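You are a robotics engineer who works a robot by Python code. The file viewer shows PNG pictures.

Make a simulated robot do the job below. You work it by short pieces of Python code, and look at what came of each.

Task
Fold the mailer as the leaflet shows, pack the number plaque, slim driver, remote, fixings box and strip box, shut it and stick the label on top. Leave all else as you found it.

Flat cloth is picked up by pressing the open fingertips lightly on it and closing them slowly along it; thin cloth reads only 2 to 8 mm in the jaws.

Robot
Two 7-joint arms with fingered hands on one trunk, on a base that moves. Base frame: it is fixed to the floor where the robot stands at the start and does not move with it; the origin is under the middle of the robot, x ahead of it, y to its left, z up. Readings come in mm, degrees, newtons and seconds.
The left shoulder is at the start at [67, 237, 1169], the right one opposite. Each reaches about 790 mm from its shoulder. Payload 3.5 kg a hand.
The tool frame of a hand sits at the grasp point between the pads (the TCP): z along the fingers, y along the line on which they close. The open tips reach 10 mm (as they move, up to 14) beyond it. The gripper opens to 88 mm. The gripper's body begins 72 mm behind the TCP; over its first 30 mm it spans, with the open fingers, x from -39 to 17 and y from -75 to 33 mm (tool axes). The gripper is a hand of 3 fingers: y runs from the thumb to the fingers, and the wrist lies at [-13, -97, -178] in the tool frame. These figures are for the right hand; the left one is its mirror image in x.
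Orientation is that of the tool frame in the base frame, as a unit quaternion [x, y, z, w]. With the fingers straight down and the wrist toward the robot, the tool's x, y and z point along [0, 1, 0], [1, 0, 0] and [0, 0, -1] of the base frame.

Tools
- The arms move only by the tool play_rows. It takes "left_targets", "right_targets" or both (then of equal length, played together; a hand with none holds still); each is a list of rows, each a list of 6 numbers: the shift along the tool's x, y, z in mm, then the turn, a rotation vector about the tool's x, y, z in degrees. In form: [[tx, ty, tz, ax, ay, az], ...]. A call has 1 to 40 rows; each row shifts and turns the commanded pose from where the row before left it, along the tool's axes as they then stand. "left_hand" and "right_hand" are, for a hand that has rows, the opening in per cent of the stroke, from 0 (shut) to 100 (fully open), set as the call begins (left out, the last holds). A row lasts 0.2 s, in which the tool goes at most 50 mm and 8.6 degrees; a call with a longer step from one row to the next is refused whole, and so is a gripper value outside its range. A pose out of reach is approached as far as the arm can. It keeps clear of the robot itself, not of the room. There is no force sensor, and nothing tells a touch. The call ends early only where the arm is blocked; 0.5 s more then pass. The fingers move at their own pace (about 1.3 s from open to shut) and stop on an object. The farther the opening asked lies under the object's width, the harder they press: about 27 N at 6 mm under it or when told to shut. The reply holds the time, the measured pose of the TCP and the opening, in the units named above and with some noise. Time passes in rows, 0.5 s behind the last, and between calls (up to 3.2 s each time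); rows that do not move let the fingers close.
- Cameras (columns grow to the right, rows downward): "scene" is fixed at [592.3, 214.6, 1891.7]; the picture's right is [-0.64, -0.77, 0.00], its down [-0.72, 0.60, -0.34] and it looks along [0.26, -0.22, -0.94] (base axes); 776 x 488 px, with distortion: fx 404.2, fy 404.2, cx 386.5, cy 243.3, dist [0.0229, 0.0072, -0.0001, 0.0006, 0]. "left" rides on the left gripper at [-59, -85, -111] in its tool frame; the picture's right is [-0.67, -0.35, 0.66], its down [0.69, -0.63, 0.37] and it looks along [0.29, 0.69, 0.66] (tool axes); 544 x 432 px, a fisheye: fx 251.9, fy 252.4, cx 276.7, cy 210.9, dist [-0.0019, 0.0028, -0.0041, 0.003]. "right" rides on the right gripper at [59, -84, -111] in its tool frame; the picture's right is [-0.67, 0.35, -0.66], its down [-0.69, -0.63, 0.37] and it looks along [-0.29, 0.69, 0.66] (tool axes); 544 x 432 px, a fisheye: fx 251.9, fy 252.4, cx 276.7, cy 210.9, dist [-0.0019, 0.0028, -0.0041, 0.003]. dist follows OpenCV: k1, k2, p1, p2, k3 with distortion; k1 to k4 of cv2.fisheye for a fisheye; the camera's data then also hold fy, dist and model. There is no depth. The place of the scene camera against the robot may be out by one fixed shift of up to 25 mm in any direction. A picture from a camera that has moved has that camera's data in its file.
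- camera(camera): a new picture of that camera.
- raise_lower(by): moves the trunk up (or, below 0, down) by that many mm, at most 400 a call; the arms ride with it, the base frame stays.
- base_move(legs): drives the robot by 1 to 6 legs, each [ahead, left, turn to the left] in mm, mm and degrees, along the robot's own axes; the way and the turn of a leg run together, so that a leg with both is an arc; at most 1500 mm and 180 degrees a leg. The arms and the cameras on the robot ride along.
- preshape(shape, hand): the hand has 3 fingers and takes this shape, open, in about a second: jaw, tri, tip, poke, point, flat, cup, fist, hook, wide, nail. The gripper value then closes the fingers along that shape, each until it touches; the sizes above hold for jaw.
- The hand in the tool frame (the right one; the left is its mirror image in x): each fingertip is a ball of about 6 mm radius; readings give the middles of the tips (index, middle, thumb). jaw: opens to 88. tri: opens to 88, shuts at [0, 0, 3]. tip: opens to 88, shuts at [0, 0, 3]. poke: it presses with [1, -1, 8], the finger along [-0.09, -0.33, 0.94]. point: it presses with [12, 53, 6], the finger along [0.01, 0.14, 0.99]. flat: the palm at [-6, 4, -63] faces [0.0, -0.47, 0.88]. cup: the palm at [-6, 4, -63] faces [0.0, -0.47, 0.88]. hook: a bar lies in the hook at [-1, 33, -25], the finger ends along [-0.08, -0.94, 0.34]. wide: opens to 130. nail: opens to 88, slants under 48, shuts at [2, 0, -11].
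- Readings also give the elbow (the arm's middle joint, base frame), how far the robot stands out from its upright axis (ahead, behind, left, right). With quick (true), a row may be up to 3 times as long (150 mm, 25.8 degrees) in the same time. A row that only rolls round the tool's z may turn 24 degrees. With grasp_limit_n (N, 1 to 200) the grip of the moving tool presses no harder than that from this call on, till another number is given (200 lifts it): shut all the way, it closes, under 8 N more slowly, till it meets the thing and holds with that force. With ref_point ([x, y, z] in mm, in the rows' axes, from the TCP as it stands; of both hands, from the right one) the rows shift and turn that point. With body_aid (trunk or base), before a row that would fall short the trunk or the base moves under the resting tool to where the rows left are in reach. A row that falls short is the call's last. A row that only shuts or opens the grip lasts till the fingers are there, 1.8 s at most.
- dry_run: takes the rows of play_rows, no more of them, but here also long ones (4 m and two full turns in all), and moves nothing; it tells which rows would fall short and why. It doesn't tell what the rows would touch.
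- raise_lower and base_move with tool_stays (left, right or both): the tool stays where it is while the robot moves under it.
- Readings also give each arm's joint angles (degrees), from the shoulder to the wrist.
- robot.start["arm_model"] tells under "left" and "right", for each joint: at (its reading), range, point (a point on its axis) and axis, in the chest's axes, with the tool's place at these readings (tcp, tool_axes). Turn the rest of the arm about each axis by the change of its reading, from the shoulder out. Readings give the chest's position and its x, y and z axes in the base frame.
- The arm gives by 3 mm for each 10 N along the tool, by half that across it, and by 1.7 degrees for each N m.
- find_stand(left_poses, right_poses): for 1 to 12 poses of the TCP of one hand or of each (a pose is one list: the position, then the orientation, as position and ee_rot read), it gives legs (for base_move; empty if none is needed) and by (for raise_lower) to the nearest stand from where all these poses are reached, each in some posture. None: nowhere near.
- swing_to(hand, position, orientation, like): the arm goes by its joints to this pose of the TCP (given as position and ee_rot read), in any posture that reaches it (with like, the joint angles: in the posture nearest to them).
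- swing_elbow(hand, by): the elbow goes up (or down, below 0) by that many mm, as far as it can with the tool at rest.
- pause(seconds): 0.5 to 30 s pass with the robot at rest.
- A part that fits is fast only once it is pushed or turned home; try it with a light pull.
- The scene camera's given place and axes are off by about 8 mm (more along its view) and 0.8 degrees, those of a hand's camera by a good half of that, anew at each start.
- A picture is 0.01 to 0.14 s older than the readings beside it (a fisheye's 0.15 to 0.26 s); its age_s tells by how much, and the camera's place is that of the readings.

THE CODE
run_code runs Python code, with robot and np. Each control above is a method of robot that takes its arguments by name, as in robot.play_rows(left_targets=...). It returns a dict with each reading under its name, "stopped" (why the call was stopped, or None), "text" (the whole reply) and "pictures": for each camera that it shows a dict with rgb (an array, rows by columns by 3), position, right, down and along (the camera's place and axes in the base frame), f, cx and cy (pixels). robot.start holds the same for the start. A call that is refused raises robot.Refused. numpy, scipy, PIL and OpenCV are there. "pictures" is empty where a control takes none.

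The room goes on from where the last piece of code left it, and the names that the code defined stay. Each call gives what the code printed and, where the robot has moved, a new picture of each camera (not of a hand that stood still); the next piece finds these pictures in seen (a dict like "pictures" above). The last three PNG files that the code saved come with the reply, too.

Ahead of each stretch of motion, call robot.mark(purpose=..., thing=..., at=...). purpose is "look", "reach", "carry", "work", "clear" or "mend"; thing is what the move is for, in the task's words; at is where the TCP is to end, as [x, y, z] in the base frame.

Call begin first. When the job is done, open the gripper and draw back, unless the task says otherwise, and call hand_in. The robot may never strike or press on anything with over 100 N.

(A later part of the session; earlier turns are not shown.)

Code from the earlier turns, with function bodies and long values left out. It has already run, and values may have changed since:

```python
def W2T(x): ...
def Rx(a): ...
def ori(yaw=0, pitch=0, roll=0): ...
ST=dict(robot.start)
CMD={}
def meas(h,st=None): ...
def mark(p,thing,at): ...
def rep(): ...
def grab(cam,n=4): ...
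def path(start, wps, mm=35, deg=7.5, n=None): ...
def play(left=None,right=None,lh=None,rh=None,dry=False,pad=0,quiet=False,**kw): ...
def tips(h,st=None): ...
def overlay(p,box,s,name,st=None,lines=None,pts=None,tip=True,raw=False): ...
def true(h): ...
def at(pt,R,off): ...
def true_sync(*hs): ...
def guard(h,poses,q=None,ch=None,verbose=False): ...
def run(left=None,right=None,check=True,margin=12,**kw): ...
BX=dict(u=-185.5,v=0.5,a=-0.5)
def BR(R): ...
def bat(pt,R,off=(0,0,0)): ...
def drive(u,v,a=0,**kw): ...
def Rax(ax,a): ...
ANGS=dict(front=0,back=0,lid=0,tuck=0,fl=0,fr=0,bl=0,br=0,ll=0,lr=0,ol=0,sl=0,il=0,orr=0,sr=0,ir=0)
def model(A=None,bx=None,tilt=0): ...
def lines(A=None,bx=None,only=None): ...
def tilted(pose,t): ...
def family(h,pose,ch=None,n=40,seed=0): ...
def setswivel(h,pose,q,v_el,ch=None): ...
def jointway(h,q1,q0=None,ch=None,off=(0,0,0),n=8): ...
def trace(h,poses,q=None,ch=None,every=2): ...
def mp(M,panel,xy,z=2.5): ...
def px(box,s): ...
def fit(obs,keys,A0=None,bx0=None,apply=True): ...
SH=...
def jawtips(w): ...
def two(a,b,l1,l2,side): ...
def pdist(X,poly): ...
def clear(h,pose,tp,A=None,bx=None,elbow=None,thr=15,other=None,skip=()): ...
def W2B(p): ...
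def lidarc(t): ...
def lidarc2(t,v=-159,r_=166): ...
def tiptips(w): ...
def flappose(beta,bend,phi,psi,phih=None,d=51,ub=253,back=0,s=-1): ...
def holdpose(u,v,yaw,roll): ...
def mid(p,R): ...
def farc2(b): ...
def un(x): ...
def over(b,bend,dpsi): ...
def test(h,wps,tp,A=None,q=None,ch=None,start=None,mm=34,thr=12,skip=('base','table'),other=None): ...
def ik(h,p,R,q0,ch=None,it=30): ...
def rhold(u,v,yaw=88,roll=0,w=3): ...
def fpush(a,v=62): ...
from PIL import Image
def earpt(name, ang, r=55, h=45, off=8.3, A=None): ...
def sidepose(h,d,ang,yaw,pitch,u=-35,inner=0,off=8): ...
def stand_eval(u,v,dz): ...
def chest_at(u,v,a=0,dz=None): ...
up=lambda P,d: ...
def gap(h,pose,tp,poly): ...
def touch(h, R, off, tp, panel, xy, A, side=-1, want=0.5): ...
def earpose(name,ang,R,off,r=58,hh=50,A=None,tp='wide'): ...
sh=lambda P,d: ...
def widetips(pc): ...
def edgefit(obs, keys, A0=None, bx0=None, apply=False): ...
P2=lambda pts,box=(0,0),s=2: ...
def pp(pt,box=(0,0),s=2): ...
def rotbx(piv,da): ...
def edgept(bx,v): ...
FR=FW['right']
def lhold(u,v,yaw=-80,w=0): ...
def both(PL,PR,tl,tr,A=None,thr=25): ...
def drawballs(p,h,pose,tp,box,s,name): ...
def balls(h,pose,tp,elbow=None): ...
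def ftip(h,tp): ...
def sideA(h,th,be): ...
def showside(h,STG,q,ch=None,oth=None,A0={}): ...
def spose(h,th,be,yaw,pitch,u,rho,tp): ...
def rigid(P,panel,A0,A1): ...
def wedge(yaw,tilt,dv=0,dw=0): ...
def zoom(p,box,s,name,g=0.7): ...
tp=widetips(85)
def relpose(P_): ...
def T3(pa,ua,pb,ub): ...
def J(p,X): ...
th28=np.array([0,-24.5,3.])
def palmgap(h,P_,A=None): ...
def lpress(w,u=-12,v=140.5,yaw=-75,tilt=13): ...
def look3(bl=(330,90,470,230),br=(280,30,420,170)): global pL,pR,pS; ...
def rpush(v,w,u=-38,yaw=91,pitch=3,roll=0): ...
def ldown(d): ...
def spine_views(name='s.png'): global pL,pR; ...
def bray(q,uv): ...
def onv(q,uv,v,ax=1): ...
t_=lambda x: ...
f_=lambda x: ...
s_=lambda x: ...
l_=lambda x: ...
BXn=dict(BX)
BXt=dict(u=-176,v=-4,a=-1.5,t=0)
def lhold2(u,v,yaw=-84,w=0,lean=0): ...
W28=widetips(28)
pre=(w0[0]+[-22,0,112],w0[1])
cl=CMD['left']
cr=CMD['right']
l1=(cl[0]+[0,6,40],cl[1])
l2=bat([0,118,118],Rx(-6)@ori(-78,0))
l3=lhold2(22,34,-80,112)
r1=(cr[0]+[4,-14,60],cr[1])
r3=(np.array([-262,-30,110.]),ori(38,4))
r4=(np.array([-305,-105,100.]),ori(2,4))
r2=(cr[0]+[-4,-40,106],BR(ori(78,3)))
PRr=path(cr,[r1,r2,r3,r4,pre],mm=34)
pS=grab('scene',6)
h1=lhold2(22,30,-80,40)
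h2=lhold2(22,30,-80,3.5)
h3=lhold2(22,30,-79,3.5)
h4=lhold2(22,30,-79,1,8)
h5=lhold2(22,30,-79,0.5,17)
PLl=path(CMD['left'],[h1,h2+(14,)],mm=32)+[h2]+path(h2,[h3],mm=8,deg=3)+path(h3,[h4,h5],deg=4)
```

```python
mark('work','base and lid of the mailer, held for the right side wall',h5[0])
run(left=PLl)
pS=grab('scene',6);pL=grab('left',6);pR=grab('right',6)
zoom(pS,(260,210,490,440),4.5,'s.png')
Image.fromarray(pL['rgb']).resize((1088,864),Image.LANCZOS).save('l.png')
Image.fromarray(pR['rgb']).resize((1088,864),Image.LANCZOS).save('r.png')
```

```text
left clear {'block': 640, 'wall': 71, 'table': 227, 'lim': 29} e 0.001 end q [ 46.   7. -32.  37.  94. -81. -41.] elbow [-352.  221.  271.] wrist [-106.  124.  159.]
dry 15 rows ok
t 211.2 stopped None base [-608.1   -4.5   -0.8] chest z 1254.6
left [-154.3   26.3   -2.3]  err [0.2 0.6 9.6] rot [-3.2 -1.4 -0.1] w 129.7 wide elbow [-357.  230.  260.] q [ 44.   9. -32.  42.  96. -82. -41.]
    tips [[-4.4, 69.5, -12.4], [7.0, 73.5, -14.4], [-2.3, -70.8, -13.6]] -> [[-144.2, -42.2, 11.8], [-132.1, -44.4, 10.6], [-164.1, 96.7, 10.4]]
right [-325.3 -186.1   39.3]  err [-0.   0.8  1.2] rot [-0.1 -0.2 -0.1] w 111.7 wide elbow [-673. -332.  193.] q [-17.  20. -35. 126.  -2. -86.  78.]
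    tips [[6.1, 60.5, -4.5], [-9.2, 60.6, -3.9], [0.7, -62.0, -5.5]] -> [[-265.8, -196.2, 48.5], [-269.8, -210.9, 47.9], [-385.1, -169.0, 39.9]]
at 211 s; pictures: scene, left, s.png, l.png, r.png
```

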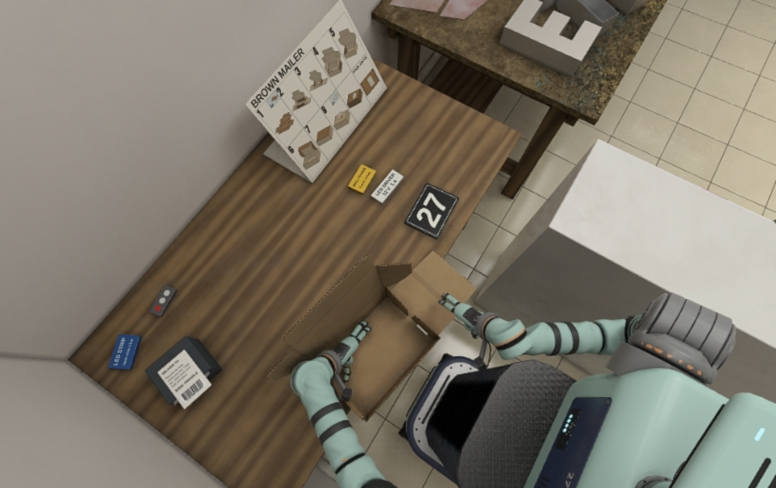

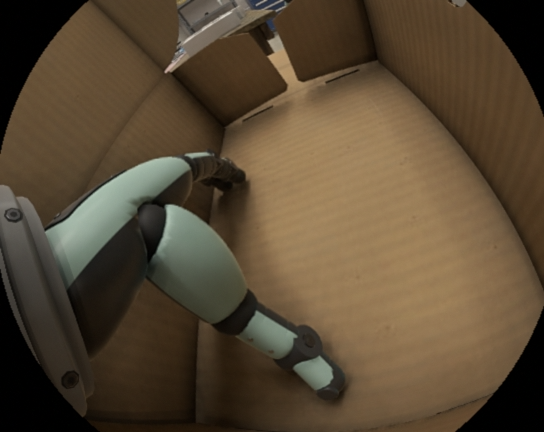

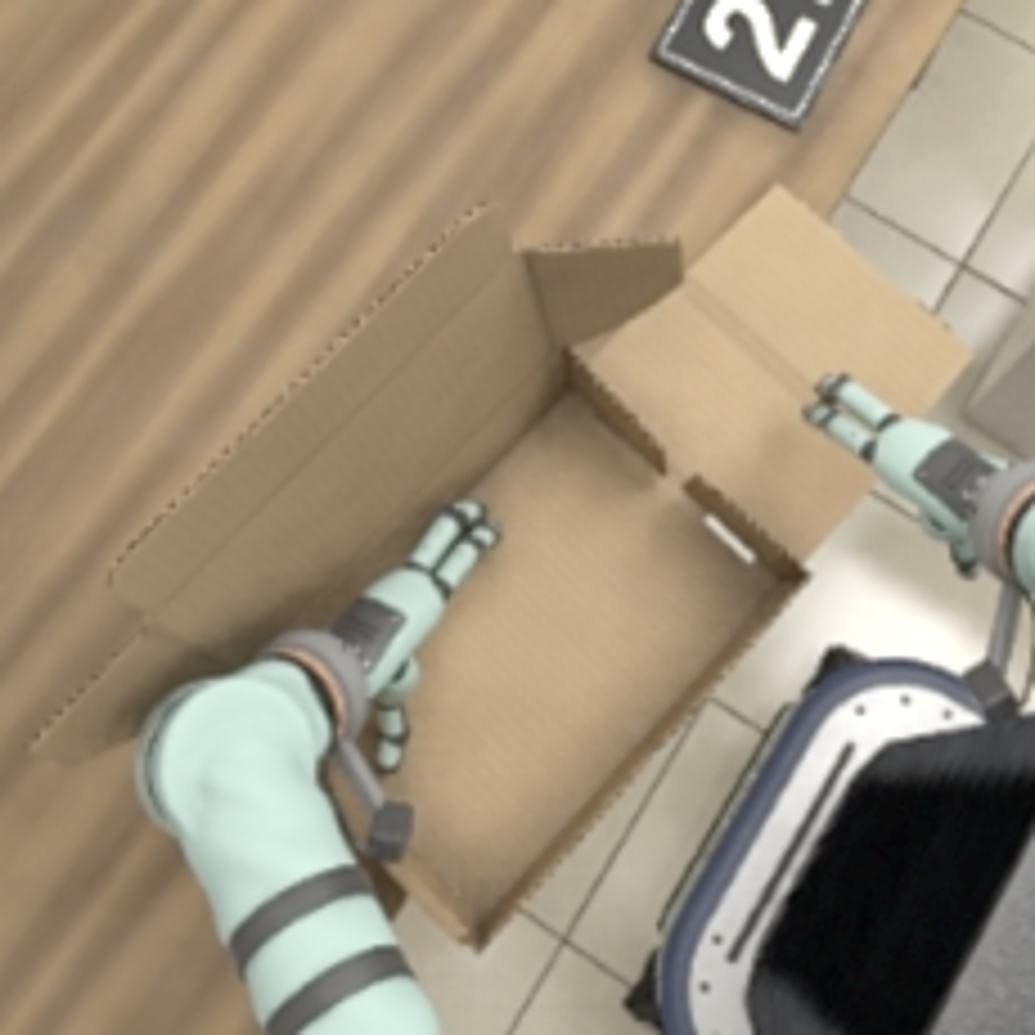

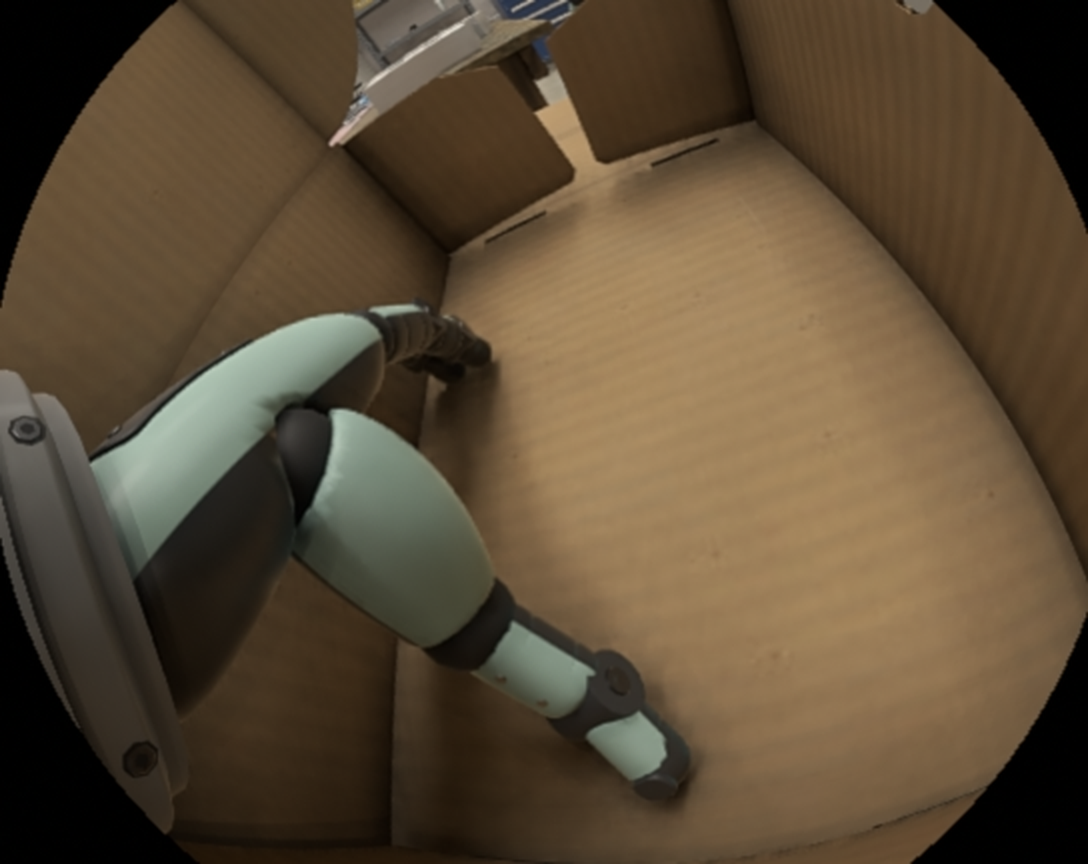

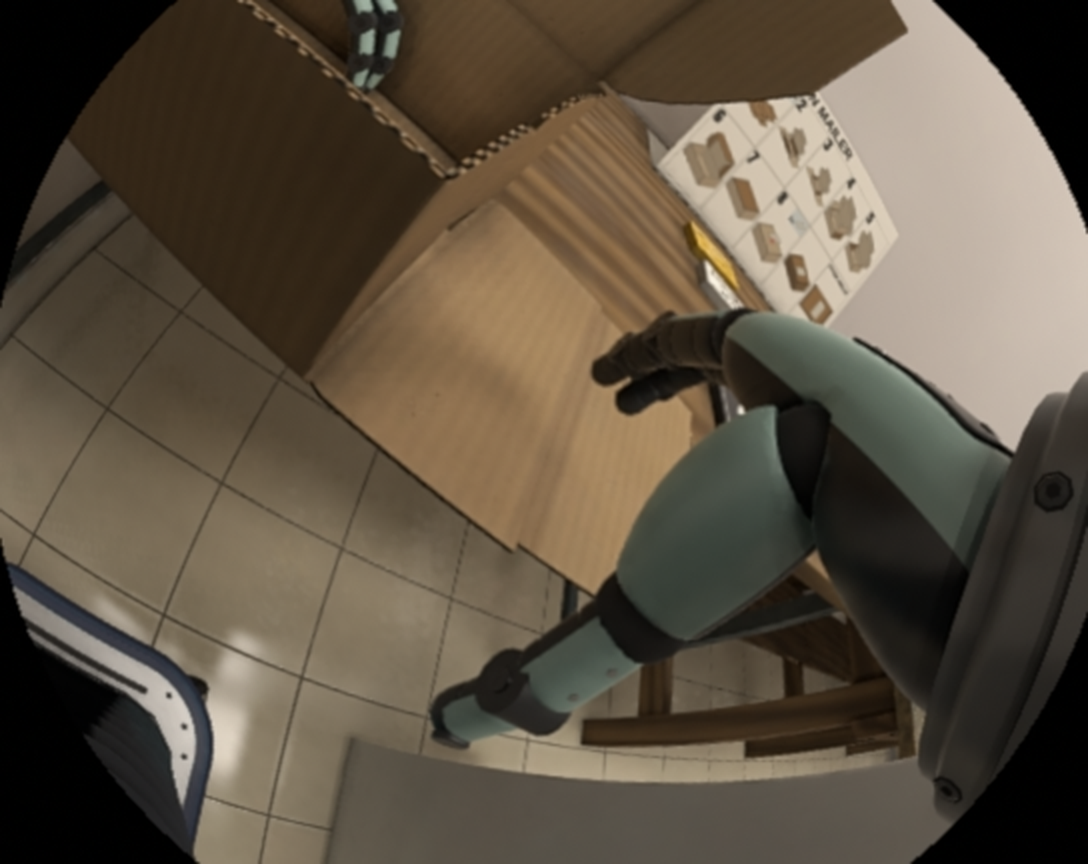

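```python
s_=lambda x:pp(x,(260,210),4.5);l_=lambda x:pp(x,(0,0),2);r_=l_
obs=[(pS,'ir',(81,-314),s_((779,184))),(pS,'ir',(-81,-314),s_((972,355))),(pS,'lid',(343.5,122),s_((147,622))),(pS,'lid',(343.5,-122),s_((521,252))),(pS,'back',(174.5,-129.5),s_((566,349))),(pS,'front',(-174,129.5),s_((478,946))),(pS,'lr',(310,-200.5),s_((680,241))),(pS,'front',(-174,-129.5),s_((807,575))),
(pL,'base',(86.5,-129.5),l_((450,255))),(pL,'base',(-86.5,-129.5),l_((755,121))),(pL,'back',(174.5,-129.5),l_((331,145))),(pR,'orr',(-87,-221),r_((515,549))),(pR,'orr',(-87,-133),r_((314,385))),(pR,'front',(-174,-129.5),r_((447,172))),(pR,'lr',(250,-200.5),r_((908,30)))]
A_,b_=fit(obs,['u','v','a','front','back','lid','lr'],A0=dict(lid=-10),apply=True)
M=model();print([W2B(mp(M,'lr',xy)).round().tolist() for xy in[(190,-157),(208,-174),(250,-200.5)]]);print([W2B(t).round(1) for t in tips('left')])
print('panel edge',[mp(M,'orr',(-87,v)).round() for v in(-133,-180,-221)])
for yaw in(-14,0,15):
    e0=at([-326,-172,-6],ori(yaw,-3),FR);e1=at([-277,-188,-6],ori(-14,-3),FR);top=(e0[0]+[3,0,30],e0[1])
    P_=path(CMD['right'],[top,e0,e1]);guard('right',P_);play(right=P_,dry=True)
print(ST['text'][-900:])
```

```text
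{'u': -193.1, 'v': -1.6, 'a': -10.9, 'front': 83.9, 'back': 82.8, 'lid': 1.1, 'lr': 54.4} res [ -0.1  -0.4   1.   -0.3  -0.7  -0.4  -0.4  -1.9  -1.3  -2.2   0.9   1.4   0.    9.6   1.6  -0.    1.1  -0.1   4.4   0.3   3.   -2.9   0.7  -1.5  -0.6  -2.8
   0.6  -0.1 -54.6  11.9]
[[70.0, -142.0, 107.0], [58.0, -151.0, 127.0], [41.0, -167.0, 171.0]]
[array([ 55.8, -30.6,  11.8]), array([ 67.9, -30.4,  10.6]), array([  9.7, 101.9,  10.4])]
panel edge [array([-304., -116.,    2.]), array([-313., -162.,    2.]), array([-320., -202.,    2.])]
right clear {'block': 88, 'wall': 516, 'table': 424, 'lim': 18} e 0.000 end q [-15.  19. -37. 116.   2. -83.  78.] elbow [-668. -324.  193.] wrist [-433. -160.  169.]
dry 5 rows ok
right clear {'block': 53, 'wall': 532, 'table': 425, 'lim': 16} e 0.000 end q [-15.  19. -36. 116.   2. -82.  78.] elbow [-669. -323.  192.] wrist [-433. -160.  169.]
dry 5 rows ok
right clear {'block': 36, 'wall': 532, 'table': 427, 'lim': 15} e 0.000 end q [-16.  18. -36. 116.   1. -82.  77.] elbow [-671. -320.  192.] wrist [-433. -160.  169.]
dry 9 rows ok
clock: 0.0
left_position: [556.8, 161.5, 1089.4]
left_ee_rot: [0.707, 0.707, -0.001, -0.001]
left_gripper_width: 87.6
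left_shape: jaw
left_fingertips: [[-5.0, 48.2, 2.0], [9.7, 50.3, 3.0], [0.5, -50.5, 1.4]]
left_joint angles: [69.8, -14.5, 27.1, 104.1, 37.3, -155.4, 50.8]
left_elbow: [309.1, 118.2, 1032.4]
right_position: [498.8, -298.8, 990.5]
right_ee_rot: [0.708, 0.707, 0.0, 0.0]
right_gripper_width: 87.5
right_shape: jaw
right_fingertips: [[5.0, 49.1, 2.4], [-9.3, 50.2, 3.2], [-0.4, -50.7, 0.9]]
right_joint angles: [40.8, 9.1, 22.1, 120.1, 77.4, -160.6, 63.4]
right_elbow: [247.6, -270.7, 928.6]
trunk travel left (down, up): [-239.0, 215.0]
robot x, y, heading: [0.2, 3.1, 0.1]
stands out: [621.0, 260.0, 318.0, 365.0]
chest position: [11.0, -0.1, 1162.1]
chest axes: [[0.992, 0.0001, -0.1265], [0.0, 1.0, 0.0007], [0.1265, -0.0007, 0.992]]
at 211 s; pictures: scene
```

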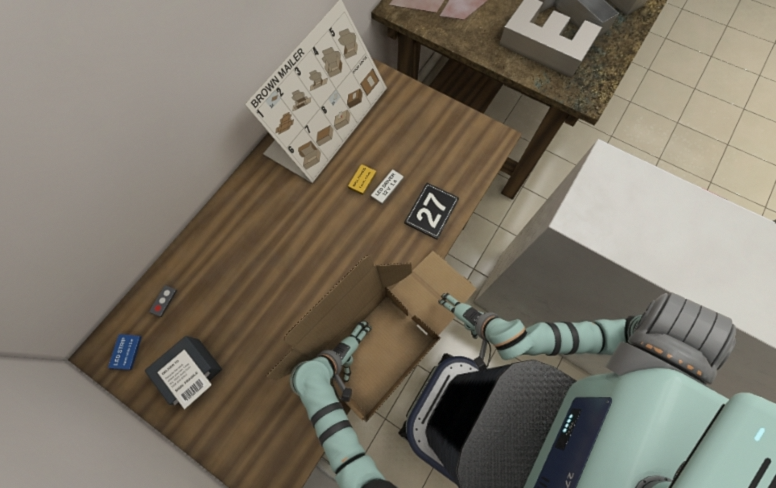

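```python
A_,b_=fit(obs[:-1]+[(pR,'lr',(250,-200.5),r_((908,30)))][:0],['u','v','a','front','back','lid','lr'],A0=dict(lid=-5,lr=34),apply=True)
M=model();print([W2B(mp(M,'lr',xy)).round().tolist() for xy in[(190,-157),(208,-174),(250,-200.5)]])
print(clear('left',meas('left'),'wide',thr=10,elbow=W2T(ST['left_elbow'])))
overlay(pR,(100,0,500,300),2.6,'r.png',lines=[v for k,v in model().items() if k[0]!='T'])
overlay(pS,(260,210,490,440),4.5,'s.png',lines=[v for k,v in model().items() if k[0]!='T'])
```

```text
{'u': -192.7, 'v': -1.9, 'a': -11.1, 'front': 83.8, 'back': 80.2, 'lid': 5.9, 'lr': 36.5} res [ 0.1 -0.4  1.1 -0.2  0.1 -0.   0.5 -1.3 -2.3 -3.3  0.7  1.2  0.3 -0.   1.6  0.   1.1 -0.3  4.3  0.4  0.4 -0.3  0.6 -1.3 -0.5 -2.9  0.5 -0.1]
[[81.0, -150.0, 105.0], [72.0, -163.0, 124.0], [59.0, -184.0, 167.0]]
{'index/base': 2, 'middle/base': -4, 'thumb/base': -1, 'middle/back': 7, 'wrist/lid': -4, 'flange/lid': 0, 'flange/bl': -3, 'wrist/ll': -9, 'flange/ll': 1, 'forearm/ll': 5, 'flange/ol': 1, 'flange/il': -2, 'index/table': 5, 'middle/table': 0, 'thumb/table': 2}
at 211 s; pictures: r.png, s.png
```

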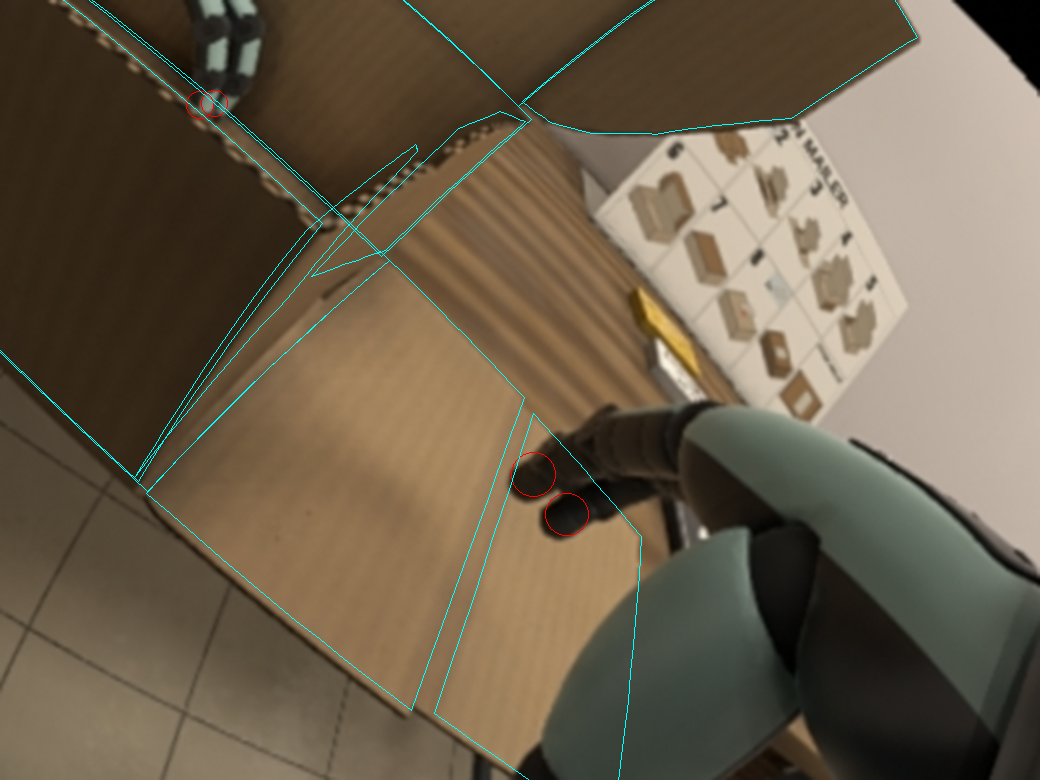

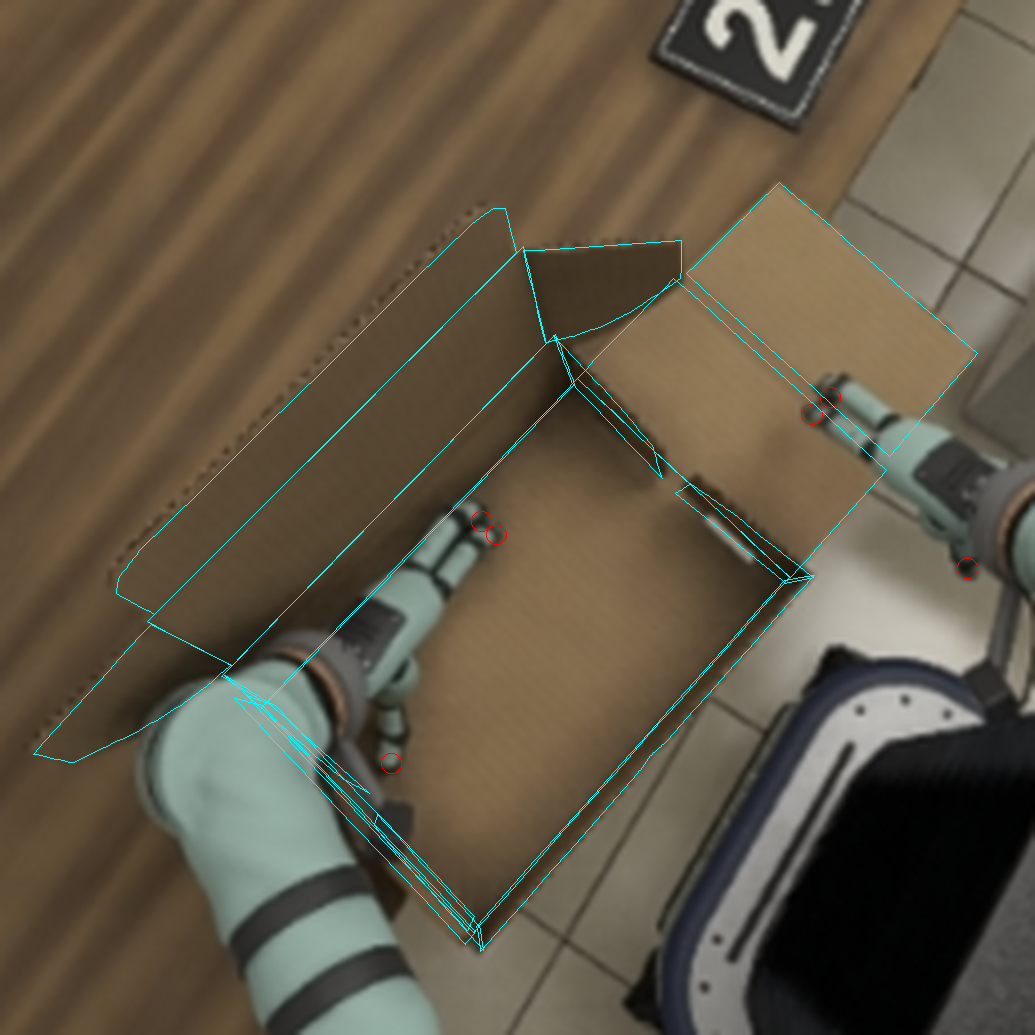

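```python
ANGS.update(back=81)
hb=lhold2(34,36,-70,1.5,0)
print([W2B(hb[0]+hb[1]@(np.array(t)*[-1,1,1])).round(1) for t in SH['wide']],clear('left',hb,'wide',thr=12,skip=('base','table')))
def rf(u,v,w,yaw=0,pitch=8): return bat([u,v,w],ori(yaw,pitch),FR)
f0=rf(-20,-186,150,-4,6);f1=rf(50,-178,196);f2=rf(126,-178,192);f3=rf(40,-185,185,-2,6)
e0=rf(-101,-205,35,-10,4)
print(clear('right',f1,'wide',thr=14),clear('right',rf(60,-178,196),'wide',thr=14))
PRr=path(CMD['right'],[f0,f1,f2+(20,)],mm=38);PR2=path(f2,[f3+(24,),e0],mm=40)
PLl=path(CMD['left'],[hb],deg=4.5)
guard('right',PRr+PR2);both(PLl,PRr+PR2,'wide','wide');play(left=PLl,right=PRr+PR2,dry=True)
S6=[(0,0,-10,4,-55,-16,'wide'),(18,0,-10,4,-56,-30,'wide'),(38,0,-10,4,-56,-42,'wide'),(60,0,-8,4,-56,-44,'wide'),(78,4,-2,5,-50,-18,'wide'),(87,10,14,8,-12,24,'wide')]
_,qr=guard('right',PRr+PR2);SP=showside('right',S6,qr,oth=balls('left',hb,'wide'),A0=dict(lid=-5,lr=22))
e1=(SP[0][0]+BR(np.eye(3))@[-46,0,0],SP[0][1]);P_=path(CMD['right'],[e0,e1]+SP);guard('right',P_);play(right=P_,dry=True)
```

```text
[array([ 55.9, -31. ,   2.2]), array([ 69.3, -26.2,   0.4]), array([ 12.2, 102.9,   0.8])] {'middle/back': 9, 'flange/bl': 4, 'flange/ol': 8, 'flange/il': 4}
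{'index/lr': 8, 'middle/lr': 1} {'index/lr': -1, 'middle/lr': -7}
right clear {'block': 97, 'wall': 501, 'table': 285, 'lim': 6} e 0.000 end q [-26.  17. -44. 124. -17. -85.  89.] elbow [-726. -307.  209.] wrist [-502. -129.  189.]
hands (181, 14, 'index', 'index')
dry 18 rows ok
right clear {'block': 97, 'wall': 501, 'table': 285, 'lim': 6} e 0.000 end q [-26.  17. -44. 124. -17. -85.  89.] elbow [-726. -307.  209.] wrist [-502. -129.  189.]
(0, 0) [ -55. -205.  -58.] [-193. -178.  -67.] {'index/orr': 1, 'middle/orr': 0} [-15.  16. -42. 101. -19. -72.  96.] [-667. -310.  189.] [-456. -138.   97.] 0.0
(18, 0) [ -56. -207.  -38.] [-194. -180.  -47.] {'index/orr': 0, 'middle/orr': 5} [-16.  17. -41. 106. -17. -75.  93.] [-675. -312.  191.] [-458. -139.  116.] 0.0
(38, 0) [ -56. -205.  -16.] [-194. -178.  -25.] {'index/orr': 0} [-17.  17. -41. 111. -15. -78.  91.] [-680. -311.  192.] [-457. -138.  138.] 0.0
(60, 0) [ -56. -195.   16.] [-195. -174.    7.] {'index/orr': 0} [-18.  16. -41. 117. -12. -83.  87.] [-684. -309.  193.] [-457. -134.  171.] 0.0
(78, 4) [ -50. -176.   64.] [-190. -169.   53.] {'index/orr': 9, 'index/ir': 0} [-17.  17. -41. 126.  -6. -88.  79.] [-678. -313.  192.] [-454. -134.  215.] 0.0
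(87, 10) [ -12. -148.  115.] [-148. -180.   96.] {'index/ir': 0} [ -8.  25. -38. 132.  10. -87.  67.] [-627. -356.  196.] [-421. -165.  256.] 0.0
right clear {'block': 62, 'wall': 501, 'table': 391, 'lim': 12} e 0.000 end q [ -9.  24. -37. 132.  10. -87.  65.] elbow [-631. -352.  195.] wrist [-421. -165.  256.]
dry 12 rows {'right hand would fall short': "row 3, 4, 5 (row 3: the arm would meet the robot's body; short by 4.0 mm and 0.0 degrees; another posture of the arm reaches the last pose; with body_aid the robot looks for a place from which the rows are in reach)"}
at 211 s; pictures: scene
```

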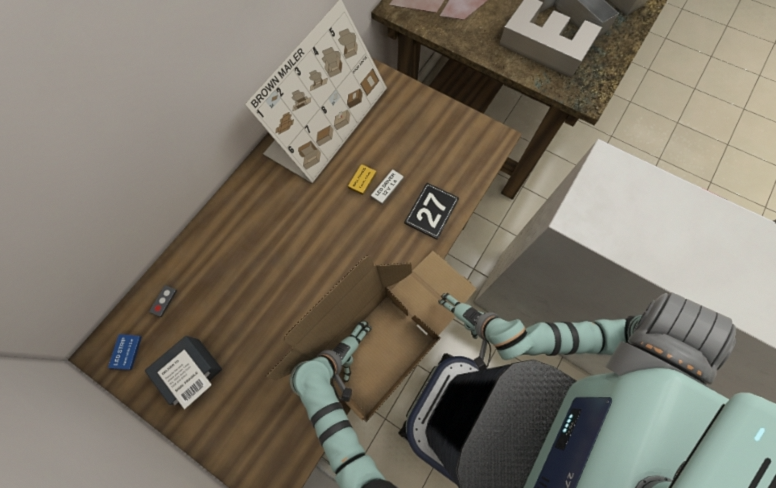

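```python
for y0 in(0,6):
    S6=[(0,0,y0,4,-55,-16,'wide'),(18,0,y0,4,-56,-30,'wide'),(38,0,y0,4,-56,-42,'wide'),(60,0,y0,4,-56,-44,'wide'),(78,4,y0+3,5,-50,-18,'wide'),(87,10,16,8,-12,24,'wide')]
    SP=[spose('right',*s) for s in S6]
    e0=rf(-99,-205,30,y0,4);e1=(SP[0][0]+BR(np.eye(3))@[-44,0,0],SP[0][1]);P_=path(CMD['right'],[e0,e1]+SP);guard('right',P_);play(right=P_,dry=True)
    print([clear('right',p_,'wide',thr=12) for p_ in(e0,((e0[0]+e1[0])/2,e1[1]),e1)])
```

```text
right clear {'block': 52, 'wall': 520, 'table': 389, 'lim': 11} e 0.000 end q [ -8.  27. -37. 132.  12. -85.  65.] elbow [-626. -364.  199.] wrist [-420. -172.  256.]
dry 12 rows {'right hand would fall short': "row 3, 4, 5 (row 3: the arm would meet the robot's body; short by 6.0 mm and 0.0 degrees; another posture of the arm reaches the last pose; with body_aid the robot looks for a place from which the rows are in reach)"}
[{}, {'index/orr': 9, 'middle/orr': 8}, {}]
right clear {'block': 50, 'wall': 536, 'table': 386, 'lim': 11} e 0.000 end q [ -7.  28. -38. 132.  12. -86.  66.] elbow [-622. -368.  201.] wrist [-420. -172.  256.]
dry 12 rows {'right hand would fall short': "row 3, 4, 5 (row 3: the arm would meet the robot's body; short by 7.0 mm and 0.0 degrees; another posture of the arm reaches the last pose; with body_aid the robot looks for a place from which the rows are in reach)"}
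[{}, {'index/orr': 10, 'middle/orr': 7}, {}]
at 211 s; pictures: scene
```

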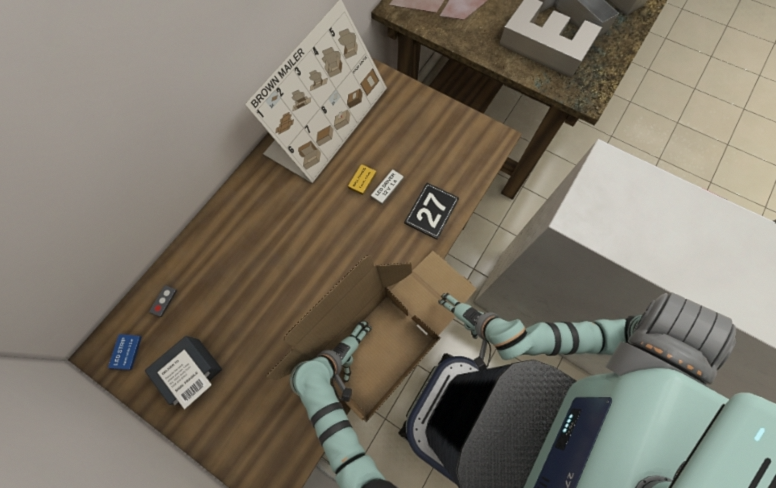

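```python
y0=-6
S6=[(0,0,y0,4,-55,-16,'wide'),(18,0,y0,4,-56,-30,'wide'),(38,0,y0,4,-56,-42,'wide'),(60,0,y0,4,-56,-44,'wide'),(78,4,y0+5,5,-50,-18,'wide'),(87,10,15,8,-12,24,'wide')]
SP=[spose('right',*s) for s in S6]
e0=rf(-98,-205,22,y0,4);e1=rf(-98,-205,-16,y0,4);e2=rf(-90,-205,-46,y0,4);e3=rf(-74,-205,-60,y0,4)
P_=path(CMD['right'],[e0,e1,e2,e3]+SP,mm=20);guard('right',P_);play(right=P_,dry=True)
print([clear('right',p_,'wide',thr=12) for p_ in path(e0,[e1,e2,e3,SP[0]],mm=12)])
```

```text
right clear {'block': 58, 'wall': 510, 'table': 390, 'lim': 11} e 0.000 end q [ -8.  25. -37. 132.  11. -86.  65.] elbow [-629. -358.  197.] wrist [-421. -168.  256.]
dry 19 rows {'right hand would fall short': "row 5, 6, 7, 8, 19 (row 5: the arm would meet the robot's body; short by 11.0 mm and 0.0 degrees; another posture of the arm reaches the last pose; with body_aid the robot looks for a place from which the rows are in reach)"}
[{'index/orr': 6, 'middle/orr': 6}, {'index/orr': 3, 'middle/orr': 5}, {'index/orr': 7, 'middle/orr': 7}, {'index/orr': 8, 'middle/orr': 7}, {'index/orr': 9, 'middle/orr': 6}, {'index/orr': 8, 'middle/orr': 4}, {'index/orr': 8, 'middle/orr': 5}, {'index/orr': 11, 'middle/orr': 8}, {'index/orr': 8, 'middle/orr': 5}, {'palm/orr': 12, 'index/orr': 2, 'middle/orr': 0}]
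at 211 s; pictures: scene
```

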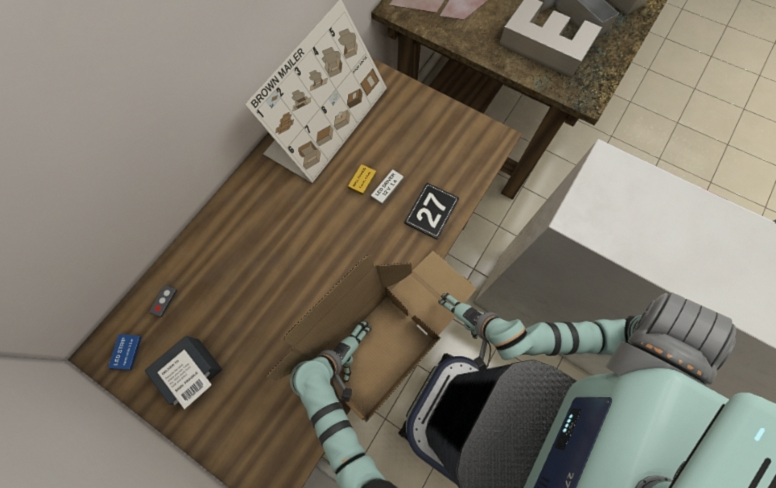

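```python
f3=rf(0,-195,150,-2,5)
PRr=path(CMD['right'],[f0,f1,f2+(20,)],mm=38)+path(f2,[rf(70,-181,192)+(22,),f3],mm=36)
PLl=path(CMD['left'],[hb],deg=4.5)
mark('work','right lid flap, pushed out of the side wall\'s way',f2[0])
run(left=PLl,right=[CMD['right']]+PRr,rh=100)
pS=grab('scene',6);pL=grab('left',6);pR=grab('right',6)
zoom(pS,(260,210,490,440),4.5,'s.png')
Image.fromarray(pL['rgb']).resize((1088,864),Image.LANCZOS).save('l.png')
Image.fromarray(pR['rgb']).resize((1088,864),Image.LANCZOS).save('r.png')
```

```text
left clear {'block': 650, 'wall': 101, 'table': 230, 'lim': 31} e 0.000 end q [ 35.  13. -36.  59.  82. -68. -42.] elbow [-394.  264.  239.] wrist [-153.  127.  166.]
right clear {'block': 82, 'wall': 517, 'table': 285, 'lim': 6} e 0.000 end q [ -11.    9.  -28.  137.   10. -105.   67.] elbow [-641. -280.  179.] wrist [-409. -162.  301.]
dry 15 rows ok
t 214.7 stopped None base [-608.1   -4.5   -0.8] chest z 1254.5
left [-149.6   25.6   -2.4]  err [ 0.3 -1.6  8.4] rot [-0.6 -0.3  0.5] w 129.2 wide elbow [-398.  271.  237.] q [ 34.  14. -36.  64.  81. -69. -39.]
    tips [[-4.4, 69.5, -12.4], [9.4, 71.2, -11.9], [0.6, -70.7, -12.7]] -> [[-142.8, -43.5, 11.4], [-128.9, -42.9, 11.0], [-160.6, 95.7, 8.8]]
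right [-298.1 -176.   132.3]  err [-0.9 -0.8 -0.2] rot [-0.3 -0.1  0.2] w 129.9 wide elbow [-621. -312.  182.] q [  -8.   16.  -32.  138.   14. -110.   76.]
    tips [[4.8, 69.9, -12.5], [-8.9, 71.4, -11.5], [0.1, -70.8, -13.0]] -> [[-230.3, -186.6, 151.0], [-231.8, -200.3, 150.2], [-367.9, -159.8, 138.8]]
at 215 s; pictures: scene, right, left, s.png, l.png, r.png
```

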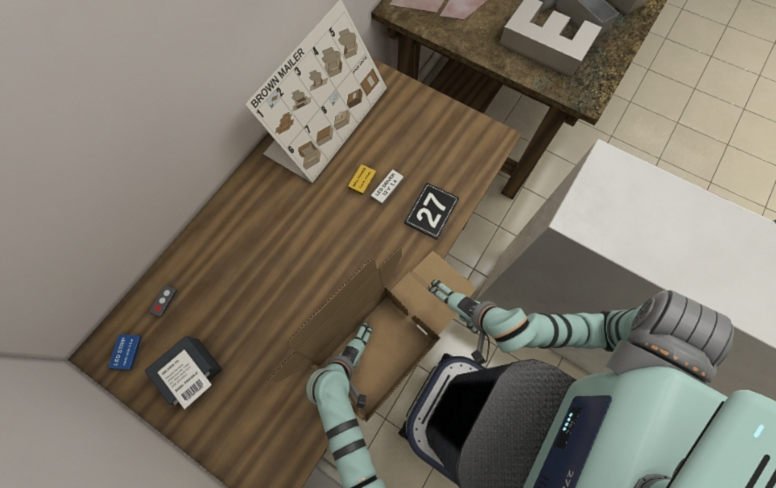

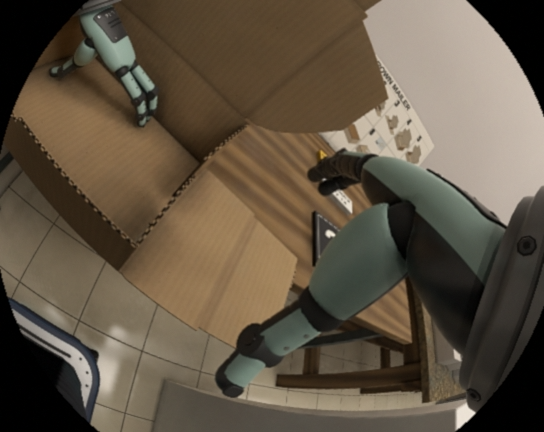

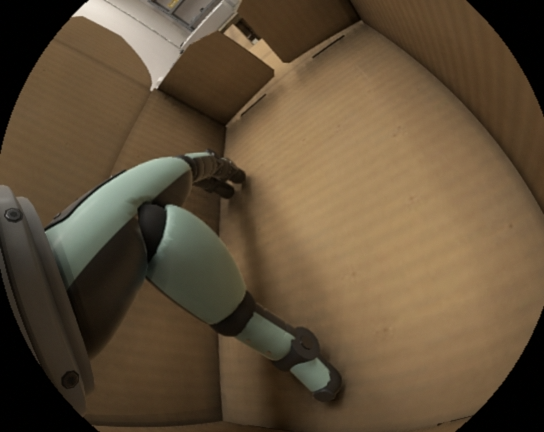

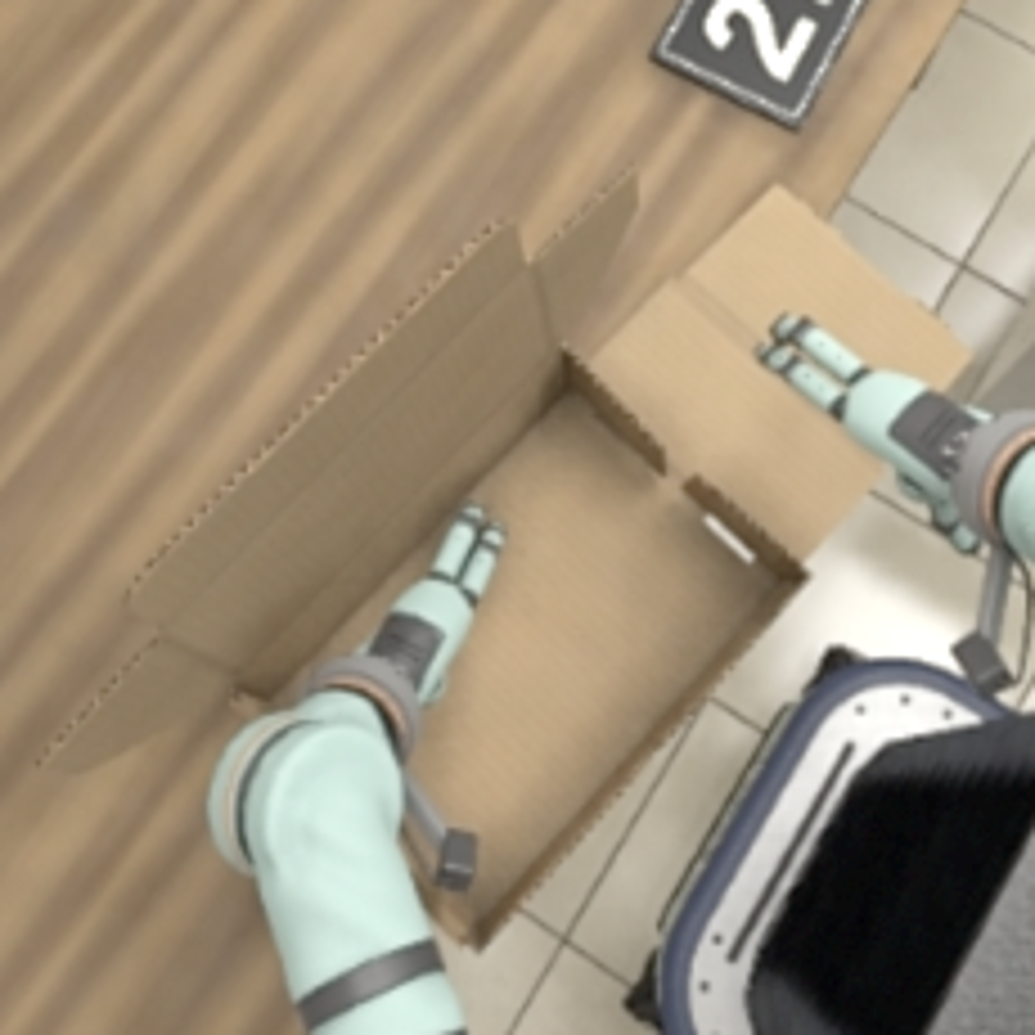

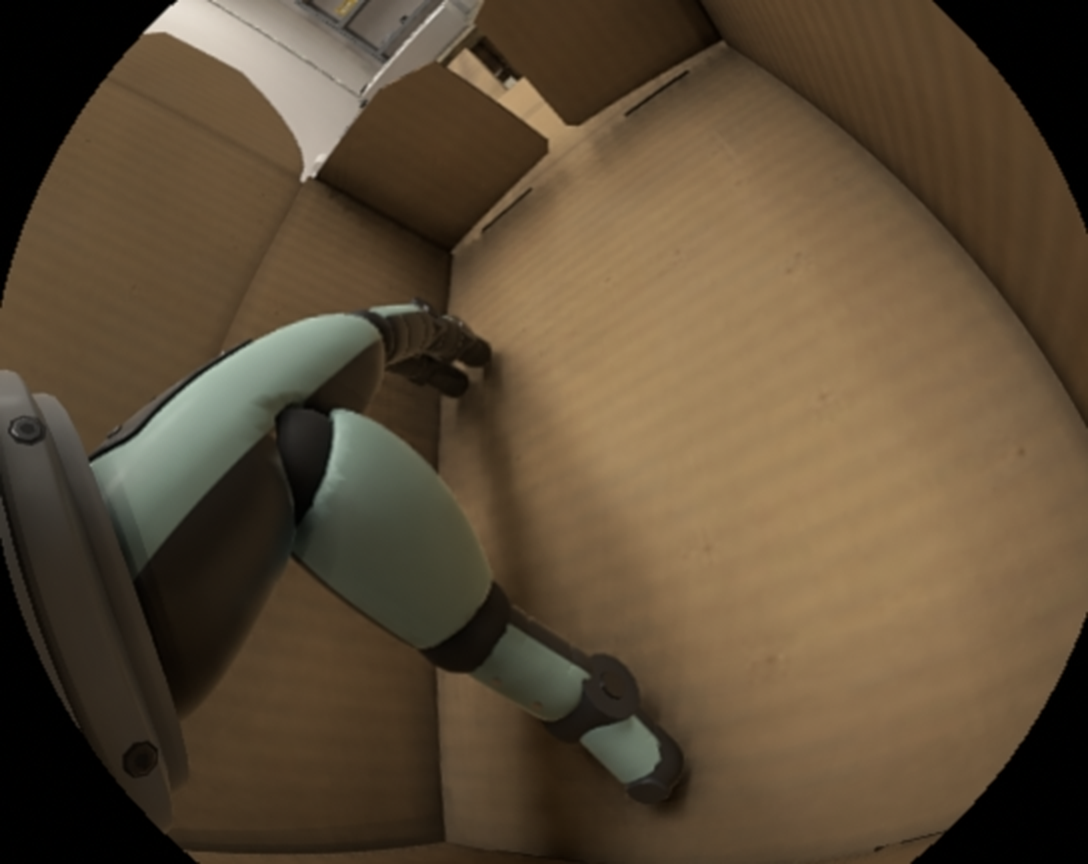

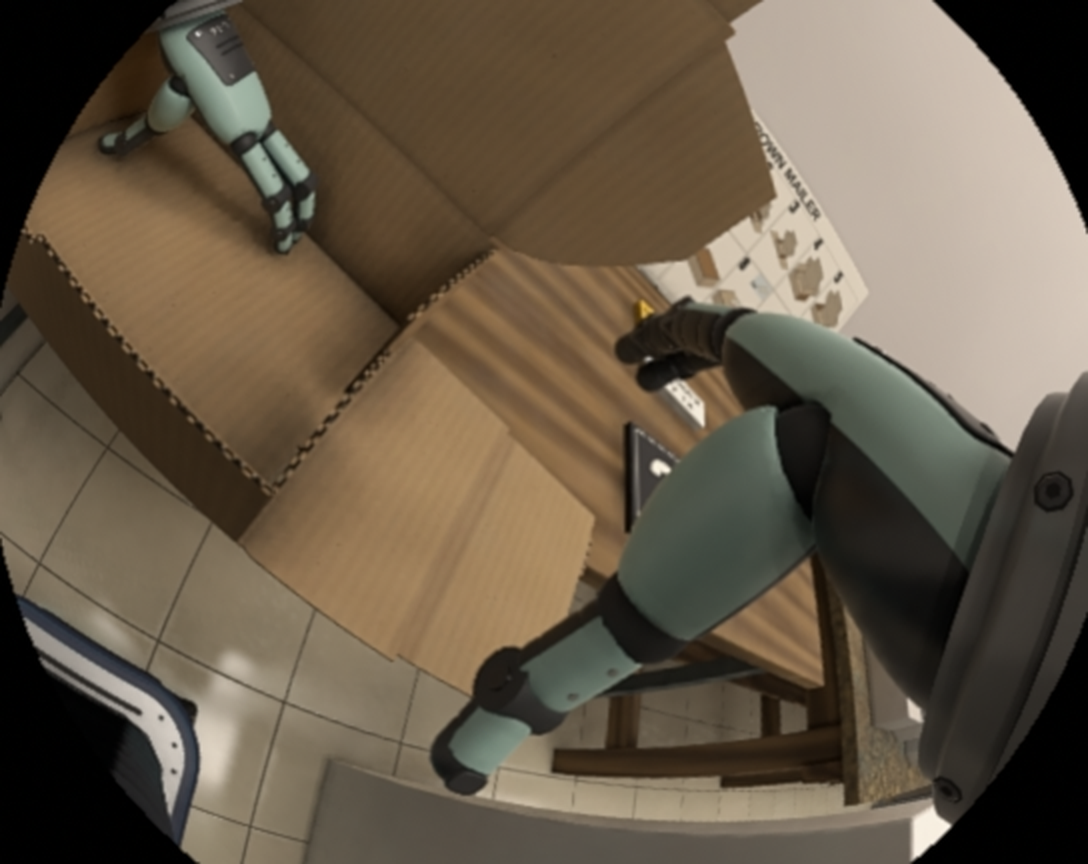

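```python
hold_cmd=CMD['left']
mark('reach','right side panel of the mailer',SP[0][0])
drive(-655,-6,-0.6,tool_stays='left')
true_sync('right');rep();print('left cmd',hold_cmd[0],true('left')[0])
ANGS.update(lr=0,lid=0,back=82)
def rpress(w,u=14,v=-140.5,yaw=76,tilt=13): return bat([u,v,w],Rx(tilt)@ori(yaw,0),th28)
S6=[(0,0,y0,4,-55,-16,'wide'),(18,0,y0,4,-56,-30,'wide'),(38,0,y0,4,-56,-42,'wide'),(60,0,y0,4,-56,-44,'wide'),(78,4,y0+5,5,-50,-18,'wide'),(87,10,15,8,-12,24,'wide')]
S7=[(92,30,30,12,0,46,W28),(93,55,50,16,12,41,W28),(92,90,68,18,22,34,W28),(91,112,75,15,26,37,W28)]
P_=path(CMD['right'],[e0,e1,e2,e3],mm=30);_,qr=guard('right',P_)
SP=showside('right',S6+S7,qr,oth=balls('left',meas('left'),'wide'))
for w in(70,50,30,22): print(w,[W2B(rpress(w)[0]+rpress(w)[1]@np.array(t)).round().tolist() for t in W28])
P_=path(CMD['right'],[e0,e1,e2,e3]+SP+[rpress(70),rpress(22)],mm=30);guard('right',P_);play(right=P_,dry=True)
```

```text
t 216.4 stopped None base [-656.4  -10.9   -0.4] chest z 1254.8
left [-149.8   24.9   -3.3]  err [ 0.2 -2.3  7.5] rot [-0.6 -0.4  0.6] w 130.0 wide elbow [-401.  234.  264.] q [ 44.   9. -32.  45.  86. -67. -51.]
    tips [[-4.4, 69.5, -12.4], [8.8, 70.1, -10.8], [-0.9, -71.7, -13.7]] -> [[-142.8, -44.1, 10.6], [-129.6, -42.6, 9.0], [-162.6, 95.7, 8.8]]
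right [-343.1 -176.1  132.4]  err [-0.4 -0.  -0.4] rot [0. 0. 0.] w 129.9 wide elbow [-666. -314.  182.] q [  -8.   16.  -32.  138.   14. -110.   76.]
    tips [[4.8, 69.9, -12.5], [-8.9, 71.4, -11.5], [0.1, -70.8, -13.0]] -> [[-275.2, -186.6, 151.0], [-276.7, -200.3, 150.2], [-412.9, -160.2, 139.0]]
left cmd [-149.9770149    27.13661942  -10.79932558] [-148.4305953    24.8297039    -3.26939046]
right clear {'block': 73, 'wall': 514, 'table': 426, 'lim': 9} e 0.000 end q [ -8.  21. -47.  99. -13. -73.  98.] elbow [-672. -337.  188.] wrist [-478. -146.   94.]
(0, 0) [ -55. -205.  -58.] [-194. -188.  -67.] {'index/orr': 2, 'middle/orr': 0} [ -5.  21. -45.  98. -11. -73.  97.] [-658. -337.  187.] [-460. -150.   97.] 0.0
(18, 0) [ -56. -206.  -37.] [-195. -189.  -46.] {'index/orr': 0, 'middle/orr': 4} [ -7.  22. -44. 103.  -9. -76.  95.] [-664. -341.  189.] [-461. -151.  117.] 0.0
(38, 0) [ -56. -204.  -14.] [-195. -186.  -23.] {'index/orr': 0, 'middle/orr': 10} [ -7.  22. -43. 108.  -6. -81.  93.] [-669. -340.  189.] [-460. -148.  140.] 0.0
(60, 0) [ -56. -194.   17.] [-195. -177.    8.] {'index/orr': 0} [ -8.  20. -42. 114.  -3. -87.  90.] [-672. -331.  187.] [-459. -139.  171.] 0.0
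(78, 4) [ -50. -176.   64.] [-190. -171.   53.] {'index/orr': 9, 'index/ir': 0} [ -7.  20. -41. 121.   2. -93.  84.] [-664. -332.  186.] [-455. -137.  215.] 0.0
(87, 10) [ -12. -148.  115.] [-147. -182.   96.] {'index/ir': 0} [  2.  29. -39. 126.  17. -88.  71.] [-612. -376.  202.] [-421. -168.  256.] 0.0
(92, 30) [  -0. -117.  135.] [ -42. -139.  126.] {'index/ir': 0} [ 16.  34. -38. 121.  30. -78.  59.] [-537. -395.  229.] [-359. -178.  287.] 0.0
(93, 55) [  12. -101.  121.] [ -20. -136.  109.] {'index/ir': 0, 'middle/ir': 5} [ 24.  45. -46. 112.  40. -48.  36.] [-507. -436.  273.] [-323. -216.  262.] 0.0
(92, 90) [ 22. -98. 100.] [   3. -140.   86.] {'thumb/orr': 3, 'index/ir': 0, 'middle/ir': 0, 'thumb/ir': 10} [ 44.  54. -71.  99.  70. -17.  -2.] [-444. -453.  349.] [-274. -251.  235.] 0.0
(91, 112) [ 26. -95.  89.] [  12. -140.   77.] {'thumb/orr': 2, 'index/ir': 2, 'middle/ir': 1} [ 54.  53. -83.  92. 107. -14. -36.] [-412. -438.  377.] [-248. -252.  233.] 0.0
70 [[21.0, -93.0, 81.0], [34.0, -97.0, 80.0], [14.0, -141.0, 71.0]]
50 [[21.0, -93.0, 61.0], [34.0, -97.0, 60.0], [14.0, -141.0, 51.0]]
30 [[21.0, -93.0, 41.0], [34.0, -97.0, 40.0], [14.0, -141.0, 31.0]]
22 [[21.0, -93.0, 33.0], [34.0, -97.0, 32.0], [14.0, -141.0, 23.0]]
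right clear {'block': 40, 'wall': 510, 'table': 318, 'lim': 9} e 0.000 end q [ 46.  45. -74.  79. 119. -25. -51.] elbow [-422. -412.  327.] wrist [-233. -251.  182.]
dry 26 rows ok
at 216 s; pictures: scene, right
```

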